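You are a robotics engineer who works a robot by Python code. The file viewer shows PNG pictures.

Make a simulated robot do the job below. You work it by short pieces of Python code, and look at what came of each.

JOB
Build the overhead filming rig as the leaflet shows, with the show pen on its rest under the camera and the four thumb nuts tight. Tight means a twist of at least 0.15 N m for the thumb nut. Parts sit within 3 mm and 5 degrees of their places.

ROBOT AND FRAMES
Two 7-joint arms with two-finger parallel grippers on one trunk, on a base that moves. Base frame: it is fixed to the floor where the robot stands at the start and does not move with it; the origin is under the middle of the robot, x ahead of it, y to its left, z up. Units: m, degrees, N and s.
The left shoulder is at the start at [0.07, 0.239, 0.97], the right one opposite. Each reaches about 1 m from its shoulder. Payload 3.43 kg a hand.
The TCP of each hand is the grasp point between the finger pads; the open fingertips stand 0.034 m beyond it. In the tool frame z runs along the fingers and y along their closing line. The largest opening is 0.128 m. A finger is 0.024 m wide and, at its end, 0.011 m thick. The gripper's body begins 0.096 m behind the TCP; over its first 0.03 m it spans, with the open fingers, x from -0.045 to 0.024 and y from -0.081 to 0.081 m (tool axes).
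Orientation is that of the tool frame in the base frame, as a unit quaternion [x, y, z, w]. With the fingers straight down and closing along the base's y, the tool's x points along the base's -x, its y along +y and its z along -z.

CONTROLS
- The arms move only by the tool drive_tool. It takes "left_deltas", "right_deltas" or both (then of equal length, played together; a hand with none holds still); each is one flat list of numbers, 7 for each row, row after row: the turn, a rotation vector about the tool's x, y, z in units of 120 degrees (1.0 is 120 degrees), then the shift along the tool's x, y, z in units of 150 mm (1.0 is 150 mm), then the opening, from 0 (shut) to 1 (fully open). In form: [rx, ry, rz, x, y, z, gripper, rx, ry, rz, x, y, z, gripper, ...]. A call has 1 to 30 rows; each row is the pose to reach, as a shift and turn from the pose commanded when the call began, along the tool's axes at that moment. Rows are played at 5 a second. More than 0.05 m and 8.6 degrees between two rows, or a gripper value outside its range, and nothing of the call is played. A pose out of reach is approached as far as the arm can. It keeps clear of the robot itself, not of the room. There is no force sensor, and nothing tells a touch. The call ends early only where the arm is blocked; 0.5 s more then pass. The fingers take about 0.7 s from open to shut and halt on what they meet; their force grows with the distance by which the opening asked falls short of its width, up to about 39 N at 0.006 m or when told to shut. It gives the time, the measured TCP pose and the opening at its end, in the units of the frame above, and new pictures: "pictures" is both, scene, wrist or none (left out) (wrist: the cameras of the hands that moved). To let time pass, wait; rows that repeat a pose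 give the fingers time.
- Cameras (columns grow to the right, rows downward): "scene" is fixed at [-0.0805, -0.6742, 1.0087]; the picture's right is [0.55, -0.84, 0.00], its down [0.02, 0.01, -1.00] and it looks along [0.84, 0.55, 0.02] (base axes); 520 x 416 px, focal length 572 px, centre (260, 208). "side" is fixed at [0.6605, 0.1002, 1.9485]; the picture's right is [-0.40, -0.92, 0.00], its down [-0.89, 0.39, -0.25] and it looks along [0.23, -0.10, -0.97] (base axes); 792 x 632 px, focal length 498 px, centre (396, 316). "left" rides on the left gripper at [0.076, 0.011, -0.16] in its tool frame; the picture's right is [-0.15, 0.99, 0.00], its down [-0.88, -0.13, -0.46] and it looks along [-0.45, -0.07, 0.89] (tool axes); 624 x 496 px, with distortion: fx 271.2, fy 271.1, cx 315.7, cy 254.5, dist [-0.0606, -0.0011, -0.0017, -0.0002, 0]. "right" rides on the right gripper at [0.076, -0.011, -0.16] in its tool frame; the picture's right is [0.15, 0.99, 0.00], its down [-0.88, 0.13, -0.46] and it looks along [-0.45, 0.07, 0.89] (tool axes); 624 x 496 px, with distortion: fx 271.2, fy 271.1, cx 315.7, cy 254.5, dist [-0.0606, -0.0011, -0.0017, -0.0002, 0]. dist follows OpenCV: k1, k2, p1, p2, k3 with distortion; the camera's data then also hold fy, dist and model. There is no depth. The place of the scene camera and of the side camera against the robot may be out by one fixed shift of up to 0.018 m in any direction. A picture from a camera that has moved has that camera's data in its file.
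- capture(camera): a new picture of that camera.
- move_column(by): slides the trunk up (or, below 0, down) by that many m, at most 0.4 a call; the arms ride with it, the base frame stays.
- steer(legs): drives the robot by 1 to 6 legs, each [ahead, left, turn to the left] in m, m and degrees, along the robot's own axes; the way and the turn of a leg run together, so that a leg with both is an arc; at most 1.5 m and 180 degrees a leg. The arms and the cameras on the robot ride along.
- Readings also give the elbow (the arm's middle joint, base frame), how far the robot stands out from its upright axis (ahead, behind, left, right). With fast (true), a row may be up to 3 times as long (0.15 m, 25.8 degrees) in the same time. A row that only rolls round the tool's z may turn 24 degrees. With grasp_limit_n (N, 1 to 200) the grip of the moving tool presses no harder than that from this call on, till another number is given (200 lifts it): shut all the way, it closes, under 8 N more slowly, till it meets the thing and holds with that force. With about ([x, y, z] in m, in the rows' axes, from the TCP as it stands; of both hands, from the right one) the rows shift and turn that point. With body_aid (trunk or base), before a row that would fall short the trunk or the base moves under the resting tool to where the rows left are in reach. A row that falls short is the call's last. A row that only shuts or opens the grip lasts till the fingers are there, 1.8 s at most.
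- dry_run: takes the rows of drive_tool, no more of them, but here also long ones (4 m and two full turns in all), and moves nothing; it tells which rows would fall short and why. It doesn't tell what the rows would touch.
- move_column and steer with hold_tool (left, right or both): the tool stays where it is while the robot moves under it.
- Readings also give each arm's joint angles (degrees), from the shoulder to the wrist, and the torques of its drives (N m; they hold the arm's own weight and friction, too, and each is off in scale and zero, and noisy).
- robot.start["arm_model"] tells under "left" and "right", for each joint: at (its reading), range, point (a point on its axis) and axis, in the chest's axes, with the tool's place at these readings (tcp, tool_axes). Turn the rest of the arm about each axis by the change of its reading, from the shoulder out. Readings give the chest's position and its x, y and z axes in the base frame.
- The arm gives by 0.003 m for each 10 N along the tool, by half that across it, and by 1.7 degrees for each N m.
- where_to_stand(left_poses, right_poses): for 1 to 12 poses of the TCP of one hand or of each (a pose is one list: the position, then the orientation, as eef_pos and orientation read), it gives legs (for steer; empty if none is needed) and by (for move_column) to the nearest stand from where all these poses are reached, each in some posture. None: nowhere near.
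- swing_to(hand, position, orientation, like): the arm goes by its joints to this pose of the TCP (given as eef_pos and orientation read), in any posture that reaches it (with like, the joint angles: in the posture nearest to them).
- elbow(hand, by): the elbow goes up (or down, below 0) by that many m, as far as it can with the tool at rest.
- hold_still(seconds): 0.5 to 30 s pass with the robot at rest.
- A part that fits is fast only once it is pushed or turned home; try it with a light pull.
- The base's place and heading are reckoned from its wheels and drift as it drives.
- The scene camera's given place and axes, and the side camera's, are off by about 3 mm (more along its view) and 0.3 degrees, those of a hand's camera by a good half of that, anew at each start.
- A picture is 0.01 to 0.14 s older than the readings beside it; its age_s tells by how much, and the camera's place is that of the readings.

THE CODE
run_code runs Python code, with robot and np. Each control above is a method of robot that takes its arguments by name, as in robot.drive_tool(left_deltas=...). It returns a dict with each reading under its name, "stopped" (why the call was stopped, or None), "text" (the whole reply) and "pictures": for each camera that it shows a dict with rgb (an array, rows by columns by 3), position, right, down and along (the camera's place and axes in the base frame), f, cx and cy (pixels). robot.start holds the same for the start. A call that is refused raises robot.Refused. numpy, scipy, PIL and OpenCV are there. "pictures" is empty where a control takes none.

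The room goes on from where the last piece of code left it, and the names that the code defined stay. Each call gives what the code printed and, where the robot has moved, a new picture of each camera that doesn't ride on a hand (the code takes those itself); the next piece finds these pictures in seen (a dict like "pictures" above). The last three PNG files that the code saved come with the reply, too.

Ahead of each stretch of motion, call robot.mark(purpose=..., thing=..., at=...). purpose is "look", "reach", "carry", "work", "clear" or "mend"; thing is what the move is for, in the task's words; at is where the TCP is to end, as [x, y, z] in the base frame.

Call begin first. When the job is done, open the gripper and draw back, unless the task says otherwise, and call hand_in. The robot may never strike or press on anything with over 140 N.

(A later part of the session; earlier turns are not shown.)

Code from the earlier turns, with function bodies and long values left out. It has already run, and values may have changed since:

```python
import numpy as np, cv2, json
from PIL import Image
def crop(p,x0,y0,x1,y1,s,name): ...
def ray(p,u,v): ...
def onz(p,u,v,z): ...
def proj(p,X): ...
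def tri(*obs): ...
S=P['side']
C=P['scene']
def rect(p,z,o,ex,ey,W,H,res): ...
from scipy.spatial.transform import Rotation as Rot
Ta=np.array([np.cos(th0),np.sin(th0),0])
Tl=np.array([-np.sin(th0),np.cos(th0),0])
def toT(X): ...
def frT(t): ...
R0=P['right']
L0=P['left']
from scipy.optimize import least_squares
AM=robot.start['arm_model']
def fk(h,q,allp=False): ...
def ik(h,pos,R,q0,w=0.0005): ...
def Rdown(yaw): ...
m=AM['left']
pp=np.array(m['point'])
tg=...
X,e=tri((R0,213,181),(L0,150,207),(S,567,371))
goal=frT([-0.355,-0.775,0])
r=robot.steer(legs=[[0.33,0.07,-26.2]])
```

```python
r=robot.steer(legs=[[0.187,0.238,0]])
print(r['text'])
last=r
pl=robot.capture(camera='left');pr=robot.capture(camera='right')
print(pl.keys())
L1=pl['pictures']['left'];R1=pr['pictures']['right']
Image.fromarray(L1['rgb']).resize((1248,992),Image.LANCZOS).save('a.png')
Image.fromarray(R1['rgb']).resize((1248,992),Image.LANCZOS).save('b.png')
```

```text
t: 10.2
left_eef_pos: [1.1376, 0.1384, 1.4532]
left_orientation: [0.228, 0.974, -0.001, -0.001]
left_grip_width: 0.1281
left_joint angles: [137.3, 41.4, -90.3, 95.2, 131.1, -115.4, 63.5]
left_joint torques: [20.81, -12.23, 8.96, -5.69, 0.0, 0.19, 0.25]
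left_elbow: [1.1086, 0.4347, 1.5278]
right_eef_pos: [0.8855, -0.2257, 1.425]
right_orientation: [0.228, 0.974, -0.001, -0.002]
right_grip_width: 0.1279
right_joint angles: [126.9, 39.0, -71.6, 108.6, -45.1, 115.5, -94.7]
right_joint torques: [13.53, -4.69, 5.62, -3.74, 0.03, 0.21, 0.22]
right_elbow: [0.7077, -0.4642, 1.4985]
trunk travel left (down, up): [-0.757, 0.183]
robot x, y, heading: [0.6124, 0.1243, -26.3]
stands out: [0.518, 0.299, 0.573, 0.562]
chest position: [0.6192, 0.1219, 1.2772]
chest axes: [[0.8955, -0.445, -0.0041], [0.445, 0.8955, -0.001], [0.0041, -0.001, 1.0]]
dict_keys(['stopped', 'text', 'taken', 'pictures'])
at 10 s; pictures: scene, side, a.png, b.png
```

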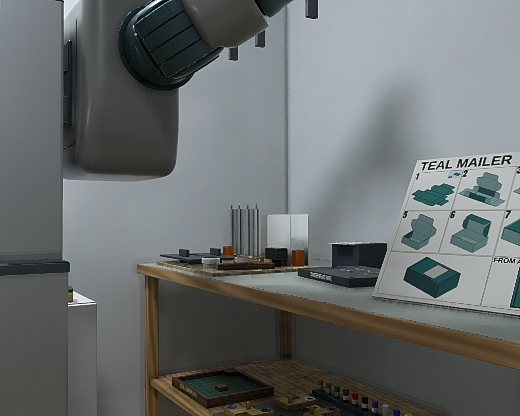

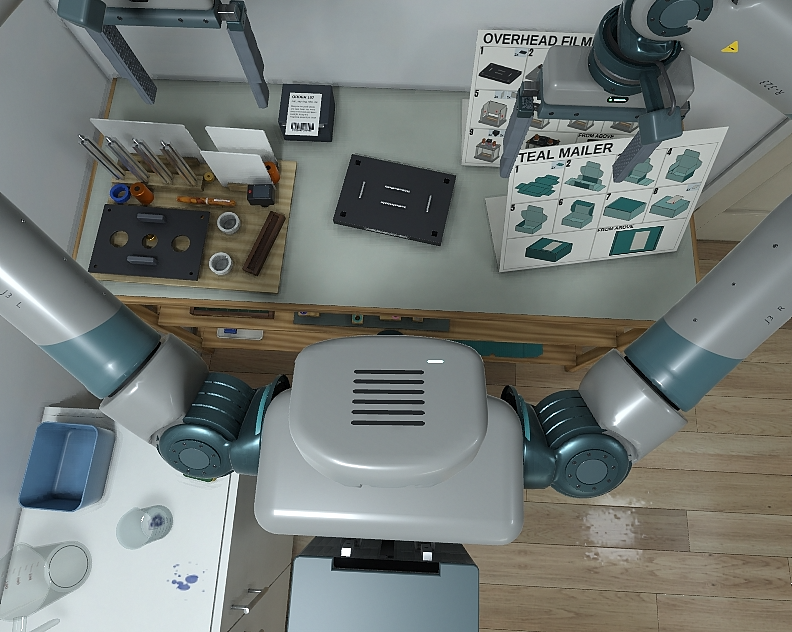

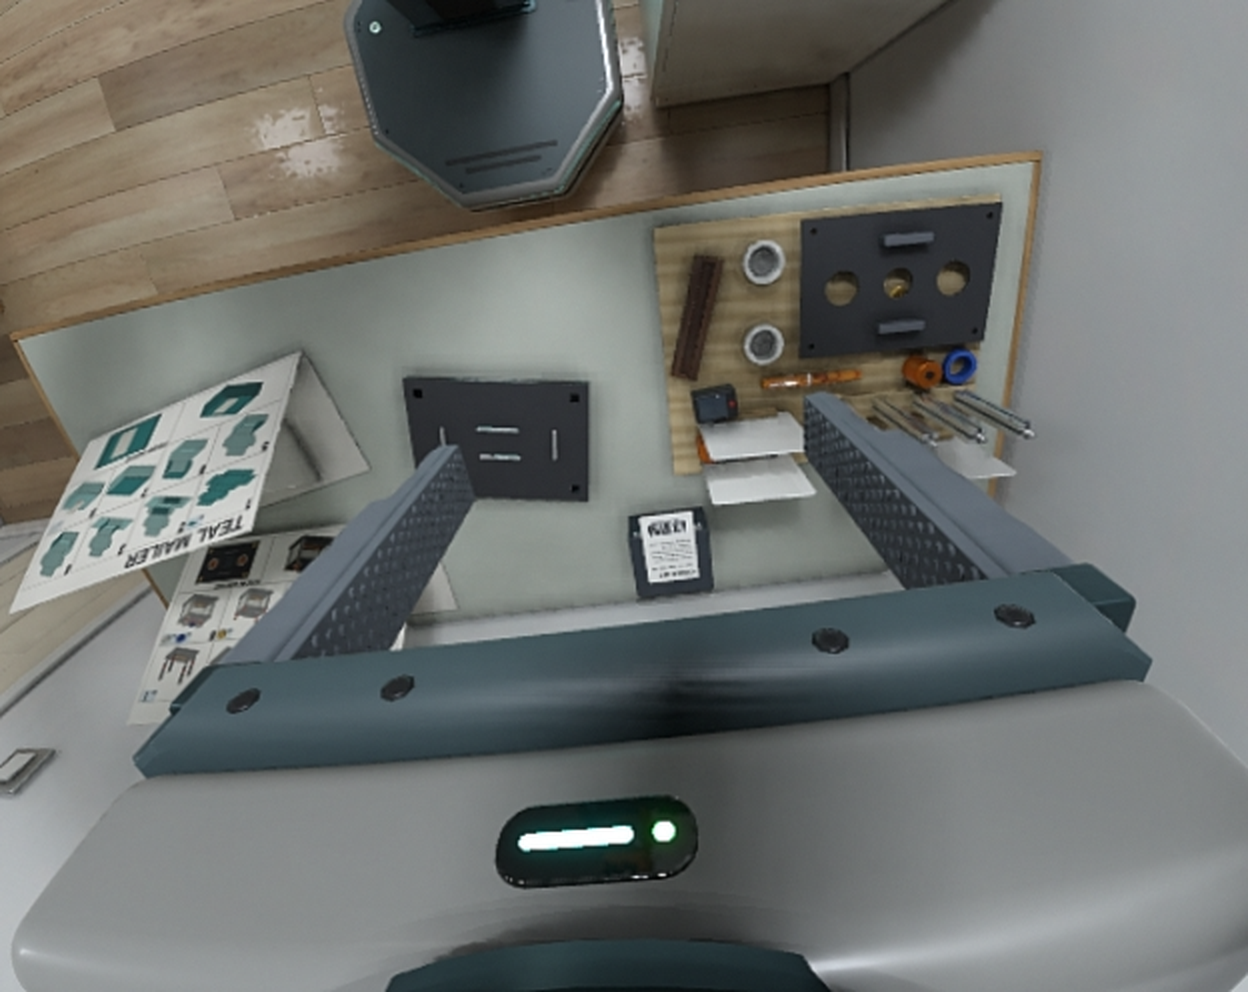

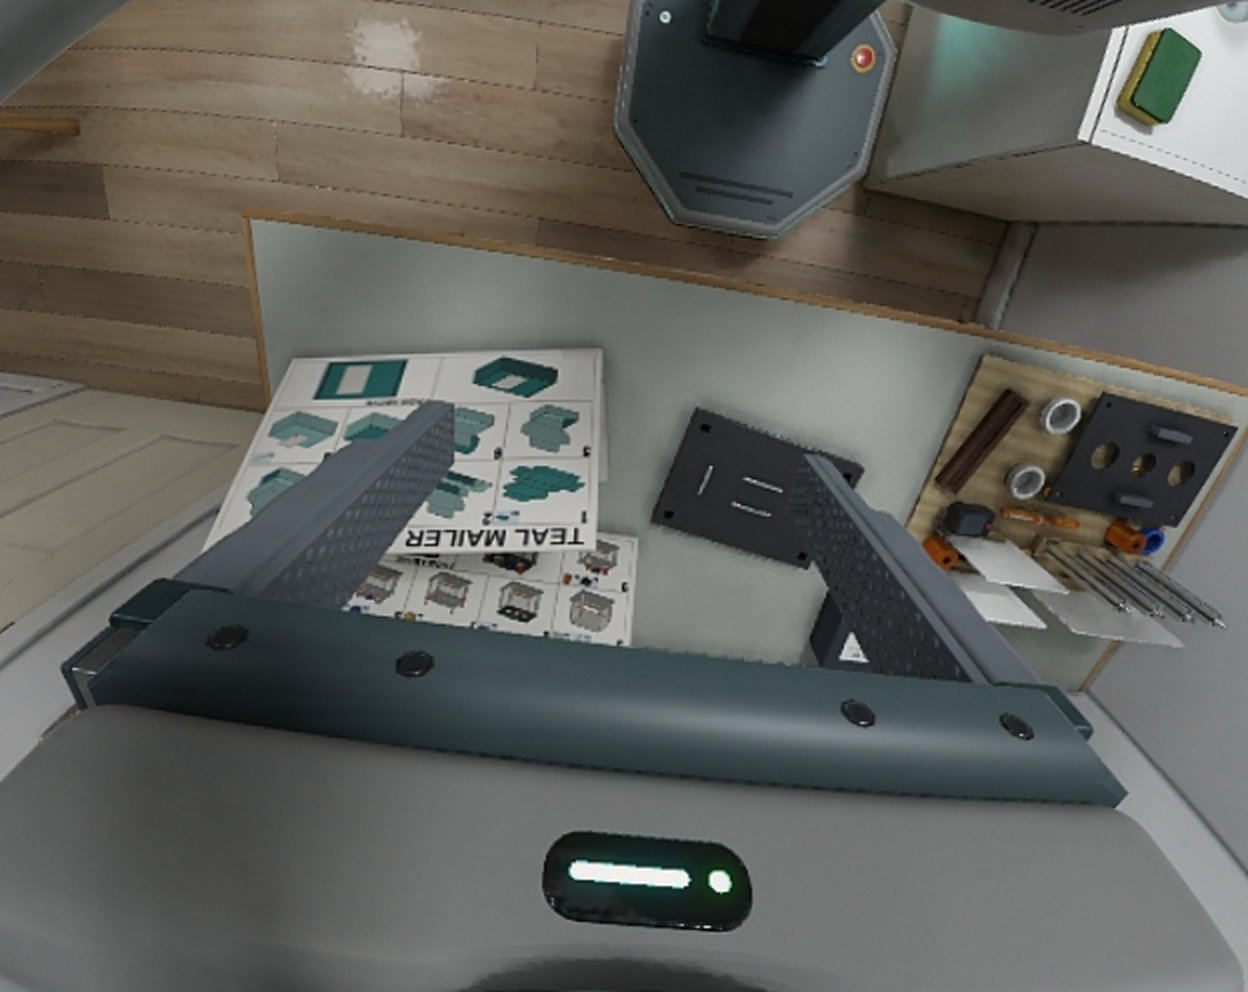

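```python
import time
RT=np.stack([Ta,Tl,[0,0,1]],1)
def camT(p):
    q=dict(p); q['position']=toT(p['position'])
    for k in('right','down','along'): q[k]=RT.T@np.array(p[k])
    return q
def meas(r,h): return toT(r[h+'_eef_pos']), RT.T@Rot.from_quat(r[h+'_orientation']).as_matrix()
def Rd(yaw=0,pitch=0,roll=0):
    # fingers down, camera on the robot's side at yaw 0; pitch>0 swings the fingers away from the camera's side
    return Rot.from_euler('z',yaw,degrees=True).as_matrix()@Rot.from_euler('y',-pitch,degrees=True).as_matrix()@Rot.from_euler('x',roll,degrees=True).as_matrix()@np.diag([-1.,1,-1])
def yawof(R): return np.degrees(np.arctan2(-R[0,1],R[1,1]))
cmd={}
for h in('left','right'):
    p,R=meas(last,h); print(h,p,Rot.from_matrix(R@Rd().T).as_rotvec(degrees=True))
    cmd[h]=[p,Rd(-0.1),1.0]
LOG=[];PICS={}
def ang(A,B): return np.degrees(Rot.from_matrix(A.T@B).magnitude())
def path(h,wps,v=0.042,w=7.5,blend=0.03,vend=None,n=None,wroll=20):
    """wps: list of (pos,R,grip) (None keeps). Returns rows of poses on a rounded, eased path."""
    p,R,g=cmd[h]; K=[(np.array(p),R,g)]
    for a in wps:
        a=list(a)+[None]*(3-len(a))
        K.append((np.array(a[0],float) if a[0] is not None else K[-1][0],a[1] if a[1] is not None else K[-1][1],a[2] if a[2] is not None else K[-1][2]))
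    # dense samples, parameter = rows needed
    Ps=[K[0][0]];Rs=[K[0][1]];Gs=[K[0][2]];ss=[0.]
    for A,B in zip(K[:-1],K[1:]):
        rv=Rot.from_matrix(A[1].T@B[1]).as_rotvec()
        d=np.linalg.norm(B[0]-A[0]); L=max(d/v,np.degrees(np.linalg.norm(rv))/w,1e-3)
        m=max(2,int(L*20))
        for i in range(1,m+1):
            f=i/m; Ps.append(A[0]+f*(B[0]-A[0]));Rs.append(A[1]@Rot.from_rotvec(rv*f).as_matrix());Gs.append(A[2]+f*(B[2]-A[2]));ss.append(ss[-1]+L/m)
    Ps=np.array(Ps);ss=np.array(ss);tot=ss[-1]
    N=n or max(1,int(np.ceil(tot+ (1.5 if tot>1 else 0.5*tot))))
    # trapezoid speed
    t=(np.arange(N)+.5); ramp=min(1.5,N/2); sp=np.minimum(1,np.minimum(t,N-t)/ramp); s=np.cumsum(sp); s=s/s[-1]*tot
    out=[];bw=blend/v
    for si in s:
        b=min(bw,si,tot-si); q=np.linspace(si-b,si+b,9)
        pos=np.array([np.interp(q,ss,Ps[:,k]).mean() for k in range(3)])
        j=min(max(np.searchsorted(ss,si),1),len(ss)-1); f=(si-ss[j-1])/(ss[j]-ss[j-1])
        Rr=Rs[j-1]@Rot.from_rotvec(Rot.from_matrix(Rs[j-1].T@Rs[j]).as_rotvec()*f).as_matrix()
        out.append((pos,Rr,float(np.interp(si,ss,Gs))))
    out[-1]=(K[-1][0],K[-1][1],K[-1][2])
    return out
def rows(h,poses):
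    p0,R0_,_=cmd[h]; o=[]
    for p,R,g in poses:
        o+=list(Rot.from_matrix(R0_.T@R).as_rotvec(degrees=True)/120)+list(R0_.T@(p-p0)/0.15)+[float(np.clip(g,0,1))]
    return [round(float(x),6) for x in o]
def dry(**hp):
    kw={}
    for h,ps in hp.items():
        if len(ps)>30: ps=[ps[int(i)] for i in np.linspace(0,len(ps)-1,30)]
        kw[h+'_deltas']=rows(h,ps)
    print(robot.dry_run(**kw)['text'])
def play(left=None,right=None,quiet=False,**kw):
    global last
    hp={h:list(x) for h,x in(('left',left),('right',right)) if x}
    N=max(len(x) for x in hp.values())
    for h in hp: hp[h]+= [hp[h][-1]]*(N-len(hp[h]))
    for i in range(0,N,30):
        a={h+'_deltas':rows(h,ps[i:i+30]) for h,ps in hp.items()}
        r=robot.drive_tool(**a,**kw); last=r
        for h,ps in hp.items(): cmd[h]=list(ps[i:i+30][-1])
        if r['stopped']: print('STOPPED',r['stopped']); print(r['text']); break
    for h in hp:
        p,R=meas(r,h); LOG.append(dict(h=h,cp=cmd[h][0].copy(),cR=cmd[h][1].copy(),p=p,R=R,q=r[h+'_joint angles'],tau=r[h+'_joint torques'],t=r['t'],w=r[h+'_grip_width'],chest=r['chest position']))
        if not quiet: print(f"t={r['t']} {h} cmd",cmd[h][0],'err mm',((p-cmd[h][0])*1000).round(1),'rot',Rot.from_matrix(R@cmd[h][1].T).as_rotvec(degrees=True).round(2),'w',r[h+'_grip_width'],'\n   q',r[h+'_joint angles'],'tau',r[h+'_joint torques'],'elbow',toT(r[h+'_elbow']).round(3))
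    return r
def snap(h,name,n=1):
    ims=[]
    for i in range(n):
        p=robot.capture(camera=h)['pictures'][h]; ims.append(p['rgb'].astype(np.float32))
    p=camT(p); p['rgb']=np.clip(np.mean(ims,0)+.5,0,255).astype(np.uint8); p['f32']=np.mean(ims,0)
    if h in cmd: p['cmd']=(cmd[h][0].copy(),cmd[h][1].copy()); p['meas']=meas(last,h); p['q']=last[h+'_joint angles']
    p['hand']=h
    PICS[name]=p; return p
def show(p,name,s=2,flip=False,gam=1.0):
    im=p['rgb'] if isinstance(p,dict) else p
    if gam!=1: im=(255*(im/255.)**gam).astype(np.uint8)
    if flip: im=im[::-1,::-1]
    Image.fromarray(np.ascontiguousarray(im)).resize((int(im.shape[1]*s),int(im.shape[0]*s)),Image.LANCZOS).save(name)
ST=camT(S);CT=camT(C)
for uv in [(478,29.5),(686,37)]: print('leaflet top',onz(ST,*uv,1.13))
print('teal top',onz(ST,728,127,1.13))
Rl=Rd(0,33); cpos=np.array([0.27,-1.10,1.24]); tcpR=cpos-Rl@np.array([0.076,-0.011,-0.16]); print(tcpR)
pr_=path('right',[((0.28,-1.07,1.30),Rd(0,25)),(tcpR,Rl)])
pl_=path('left',[((0.20,-0.42,1.16),Rd(-15))],n=len(pr_))
print(len(pr_),len(pl_)); dry(left=pl_,right=pr_)
```

```text
left [ 0.1114 -0.5256  1.4532] [-0.1375  0.0856 -0.1499]
right [ 0.046  -0.9636  1.425 ] [-0.1635  0.1972 -0.1499]
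leaflet top [ 0.5121 -0.8972  1.13  ]
leaflet top [ 0.5129 -1.3103  1.13  ]
teal top [ 0.3101 -1.3686  1.13  ]
[ 0.4209 -1.089   1.1472]
14 14
every row is in reach
at 10 s; pictures: scene, side
```

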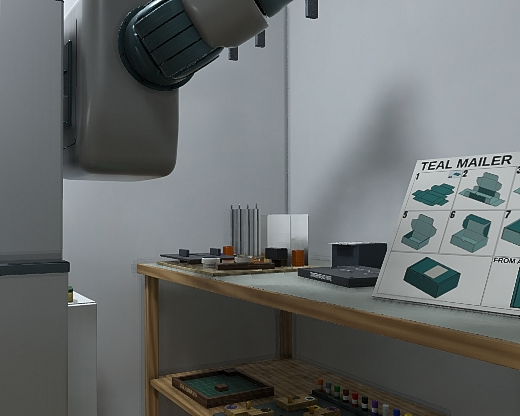

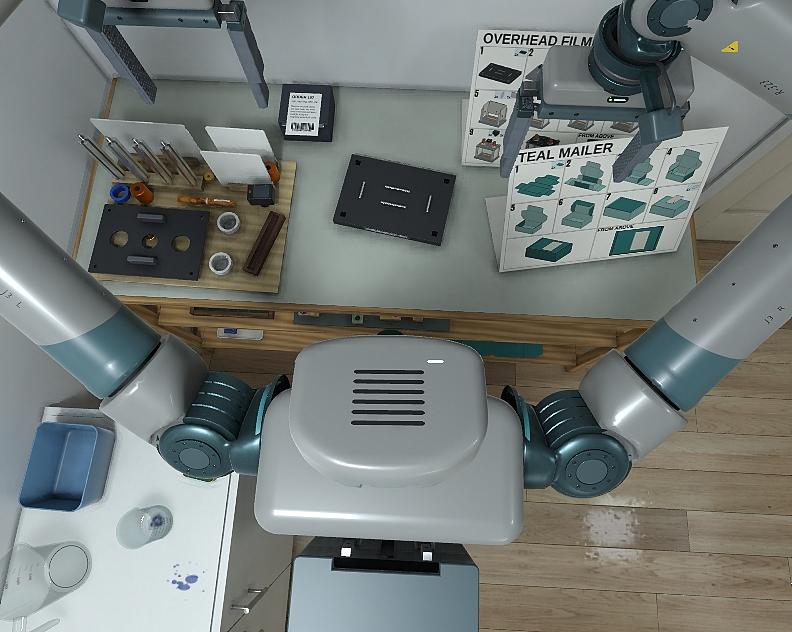

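```python
s0=snap('side','side0',4);c0=snap('scene','scene0',4);l0=snap('left','L0',3);r0=snap('right','R0',3)
pl_=path('left',[((0.14,-0.449,1.07),Rd(-17))],n=len(pr_))
robot.mark(purpose="look",thing="leaflet",at=[round(float(x),3) for x in frT(tcpR)])
play(left=pl_,right=pr_)
l1=snap('left','L1',4);r1=snap('right','R1',6)
show(l1,'a.png',2.4,True);show(r1,'b.png',2.4,True)
o=np.array([0.5125,-0.8972,1.13]);ex=np.array([0,-1.,0]);ey=np.array([0.3734,-0.8985,0.865])-o;print(np.linalg.norm(ey));ey/=np.linalg.norm(ey)
Image.fromarray(rect(r1,None,o-0.02*ex-0.02*ey,ex,ey,1500,1130,0.0003)).save('c.png')
```

```text
t=14.4 left cmd [ 0.14  -0.449  1.07 ] err mm [-6.1 -0.3  2.4] rot [-0.13  0.22 -0.13] w 0.1281 
   q [109.4, 61.6, -108.8, 124.6, 96.8, -83.5, 44.3] tau [20.52, -9.36, 10.79, -2.37, -0.01, 0.22, 0.15] elbow [-0.057 -0.17   1.346]
t=14.4 right cmd [ 0.4209 -1.089   1.1472] err mm [-3.5 -3.4  0.7] rot [-0.01  0.45 -0.17] w 0.1279 
   q [101.8, 47.5, -97.5, 92.9, -106.4, 68.3, -130.5] tau [18.3, -2.6, 8.86, -0.81, -0.37, -0.16, 0.11] elbow [ 0.025 -1.302  1.342]
0.29929166376629995
at 14 s; pictures: scene, side, a.png, b.png, c.png
```

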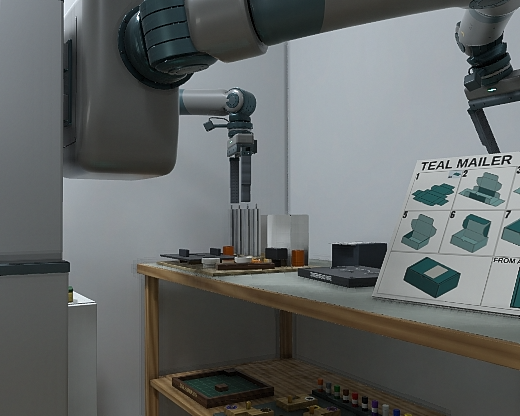

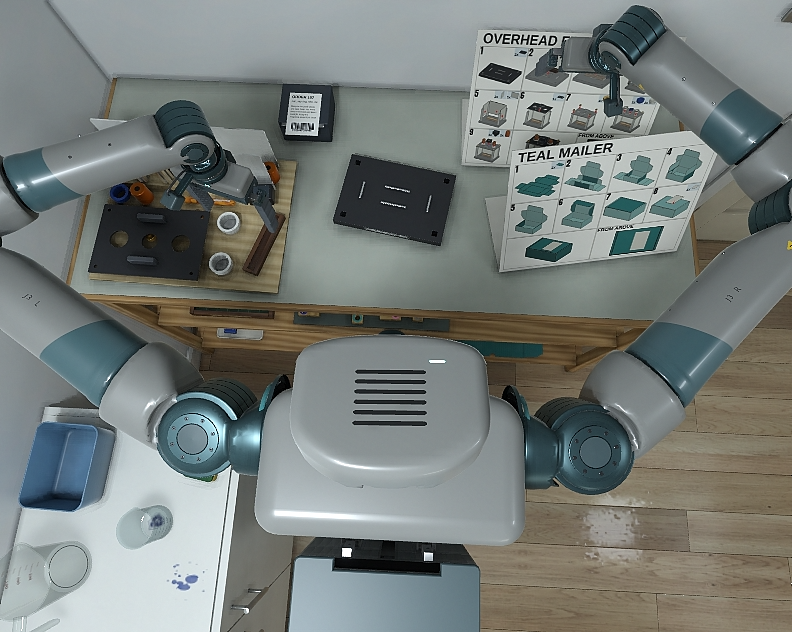

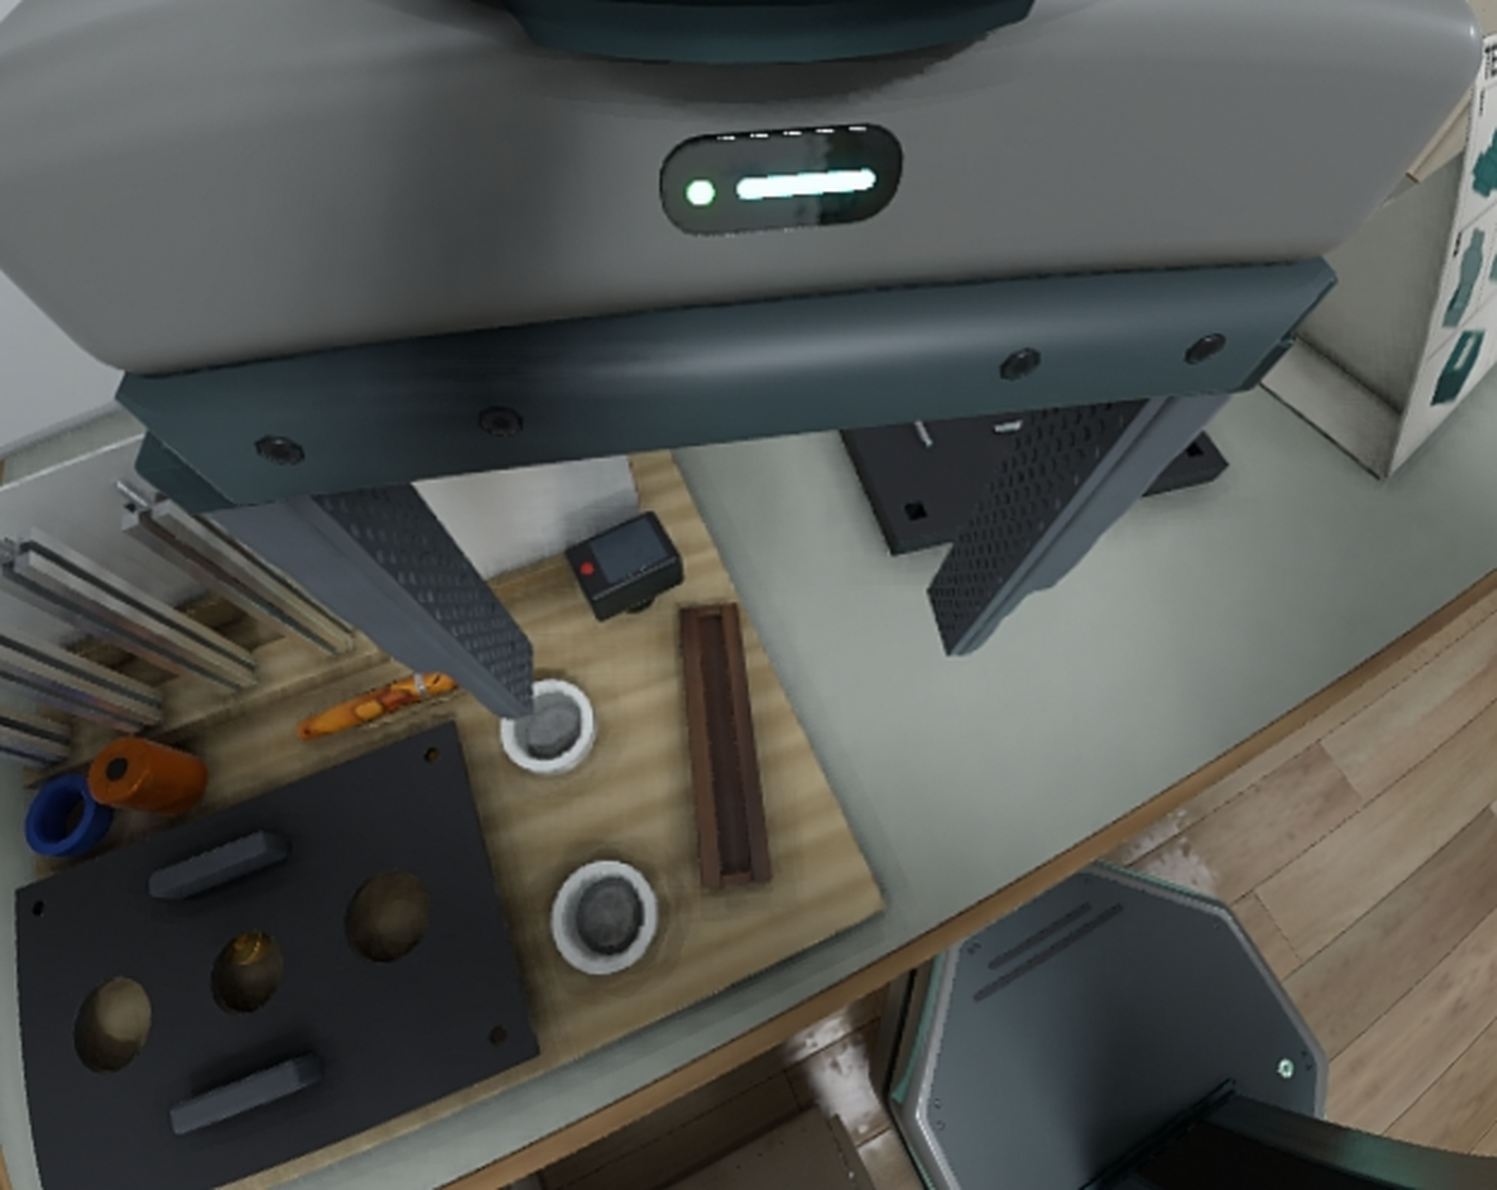

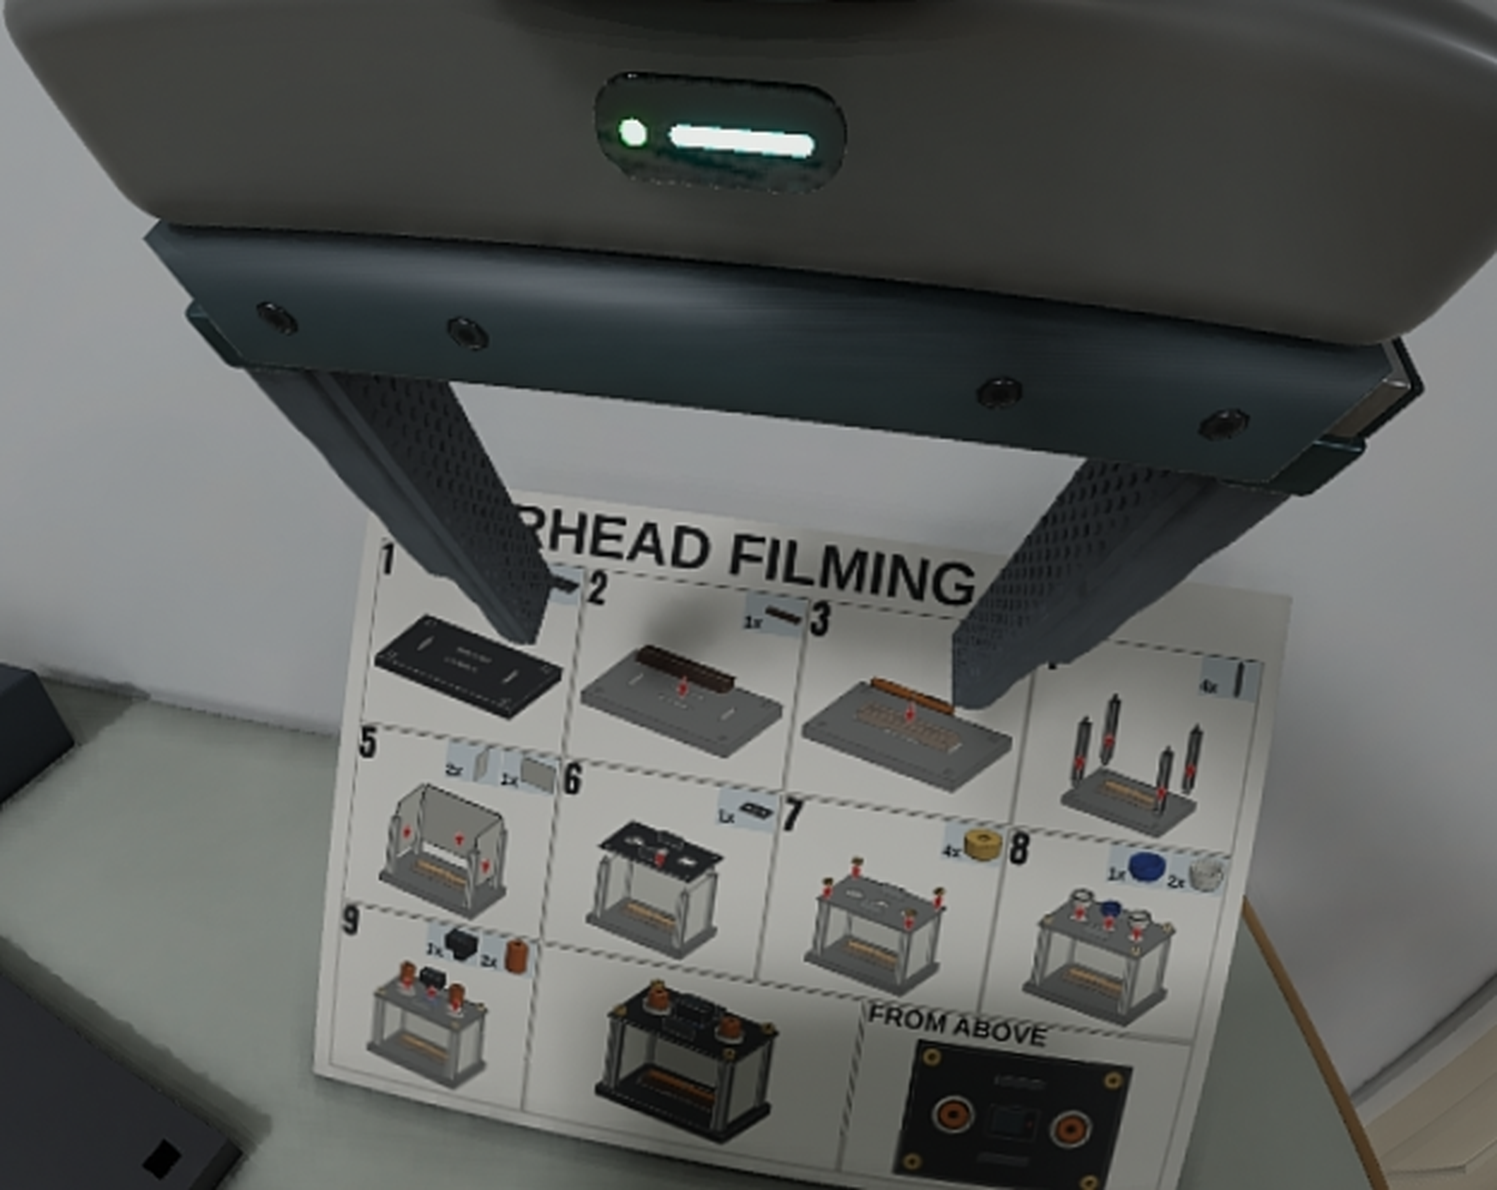

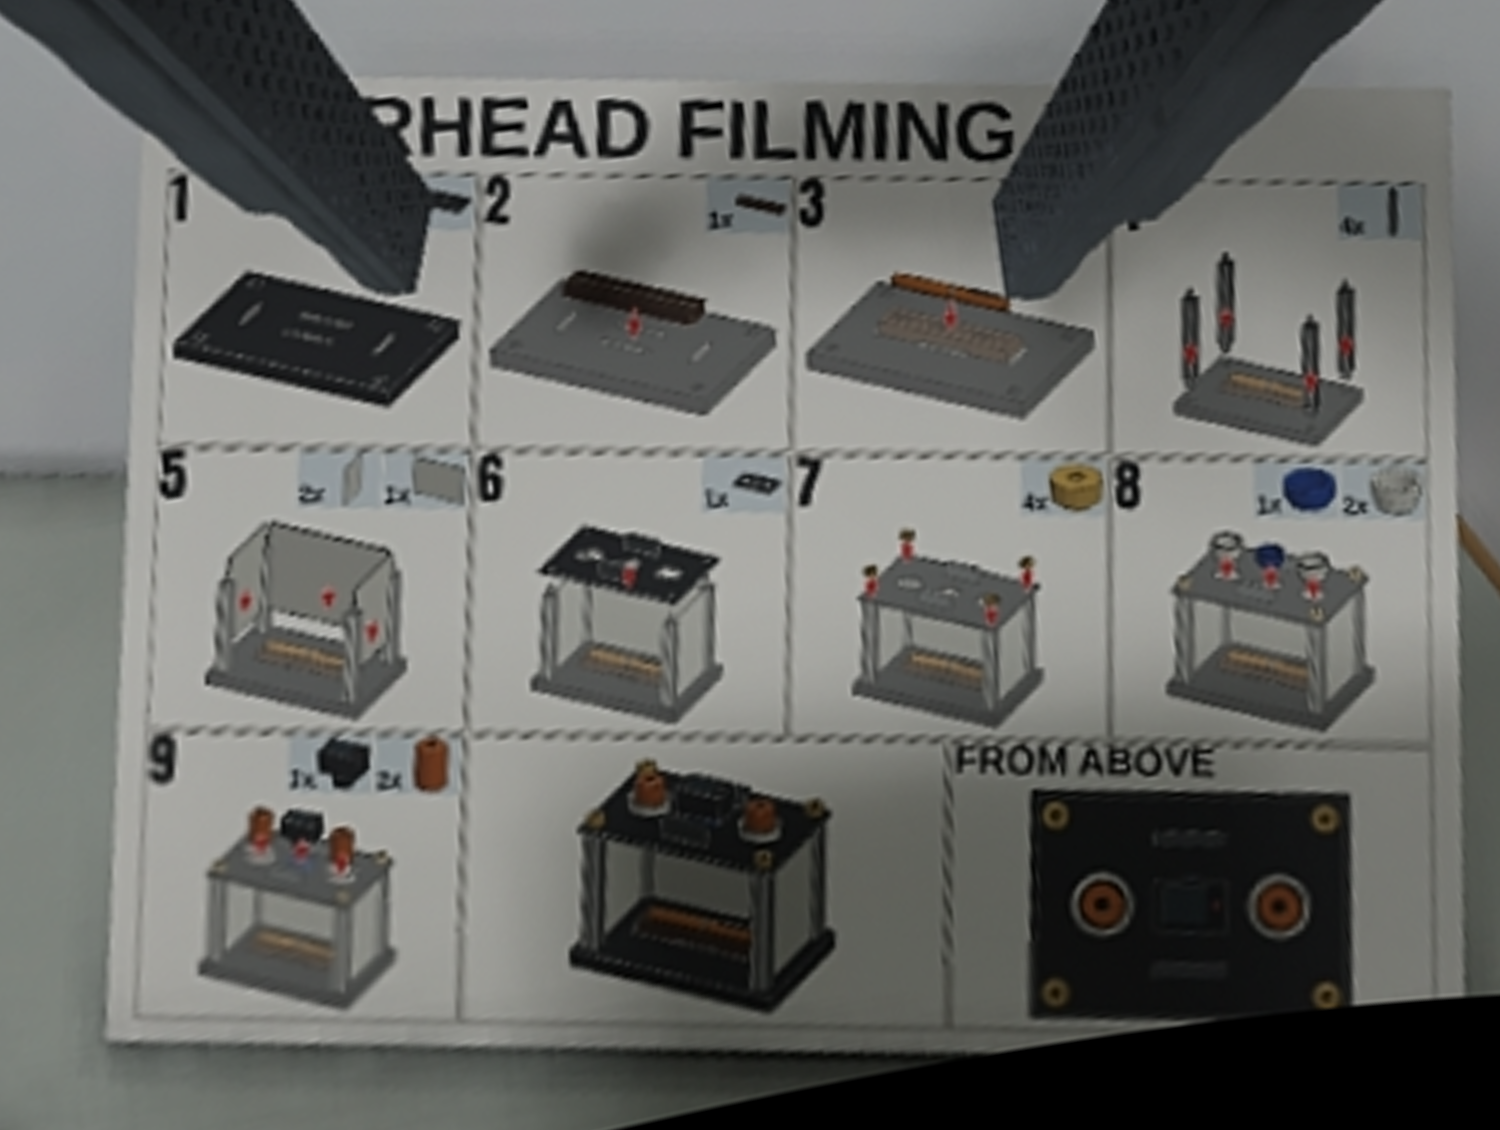

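```python
r1=snap('right','R1',16)
def G(im,g=0.6,k=1.0): return np.clip(255*(np.clip(im*k,0,255)/255.)**g,0,255).astype(np.uint8)
rf=dict(r1);rf['rgb']=r1['f32']
oo=o-0.02*ex-0.02*ey
A=rect(rf,None,oo+ex*0.16+ey*0.22,ex,ey,1700,620,0.00015)
B=rect(rf,None,oo+ex*0.23+ey*0.125,ex,ey,1700,620,0.00012)
Image.fromarray(np.vstack([G(A,0.55,1.5),G(B,0.9,1.5)])).save('a.png')
A=rect(rf,None,oo+ex*0.14+ey*0.05,ex,ey,1700,620,0.00012)
B=rect(rf,None,oo+ex*0.04+ey*0.21,ex,ey,1700,620,0.00012)
Image.fromarray(np.vstack([G(A,0.9,1.5),G(B,0.8,1.5)])).save('b.png')
def zoom(p,X,half=30,s=10,g=0.7,k=1.0,flip=True,marks=None):
    c=proj(p,X) if len(X)==3 else np.array(X,float)
    M=np.array([[1/s,0,c[0]-half],[0,1/s,c[1]-half]])
    im=cv2.warpAffine(p.get('f32',p['rgb']),M,(2*half*s,2*half*s),flags=cv2.INTER_CUBIC|cv2.WARP_INVERSE_MAP)
    im=G(im,g,k)
    if marks is not None:
        for u in np.atleast_2d(proj(p,marks)):
            cv2.circle(im,(int(round((u[0]-c[0]+half)*s)),int(round((u[1]-c[1]+half)*s))),2,(255,0,255),-1)
    return np.ascontiguousarray(im[::-1,::-1]) if flip else im
def save(rows_,name):
    Image.fromarray(np.vstack([np.hstack(r) for r in rows_])).save(name)
l1=snap('left','L1',12)
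save([[zoom(l1,X,32,8) for X in [(0.2395,-0.11,0.9),(0.077,-0.36,0.9),(0.24,-0.44,0.92)]],[zoom(l1,X,32,8) for X in [(0.283,-0.2,1.04),(0.28,-0.265,1.04),(0.28,-0.24,0.89)]]],'c.png')
```

```text
at 14 s; pictures: a.png, b.png, c.png
```

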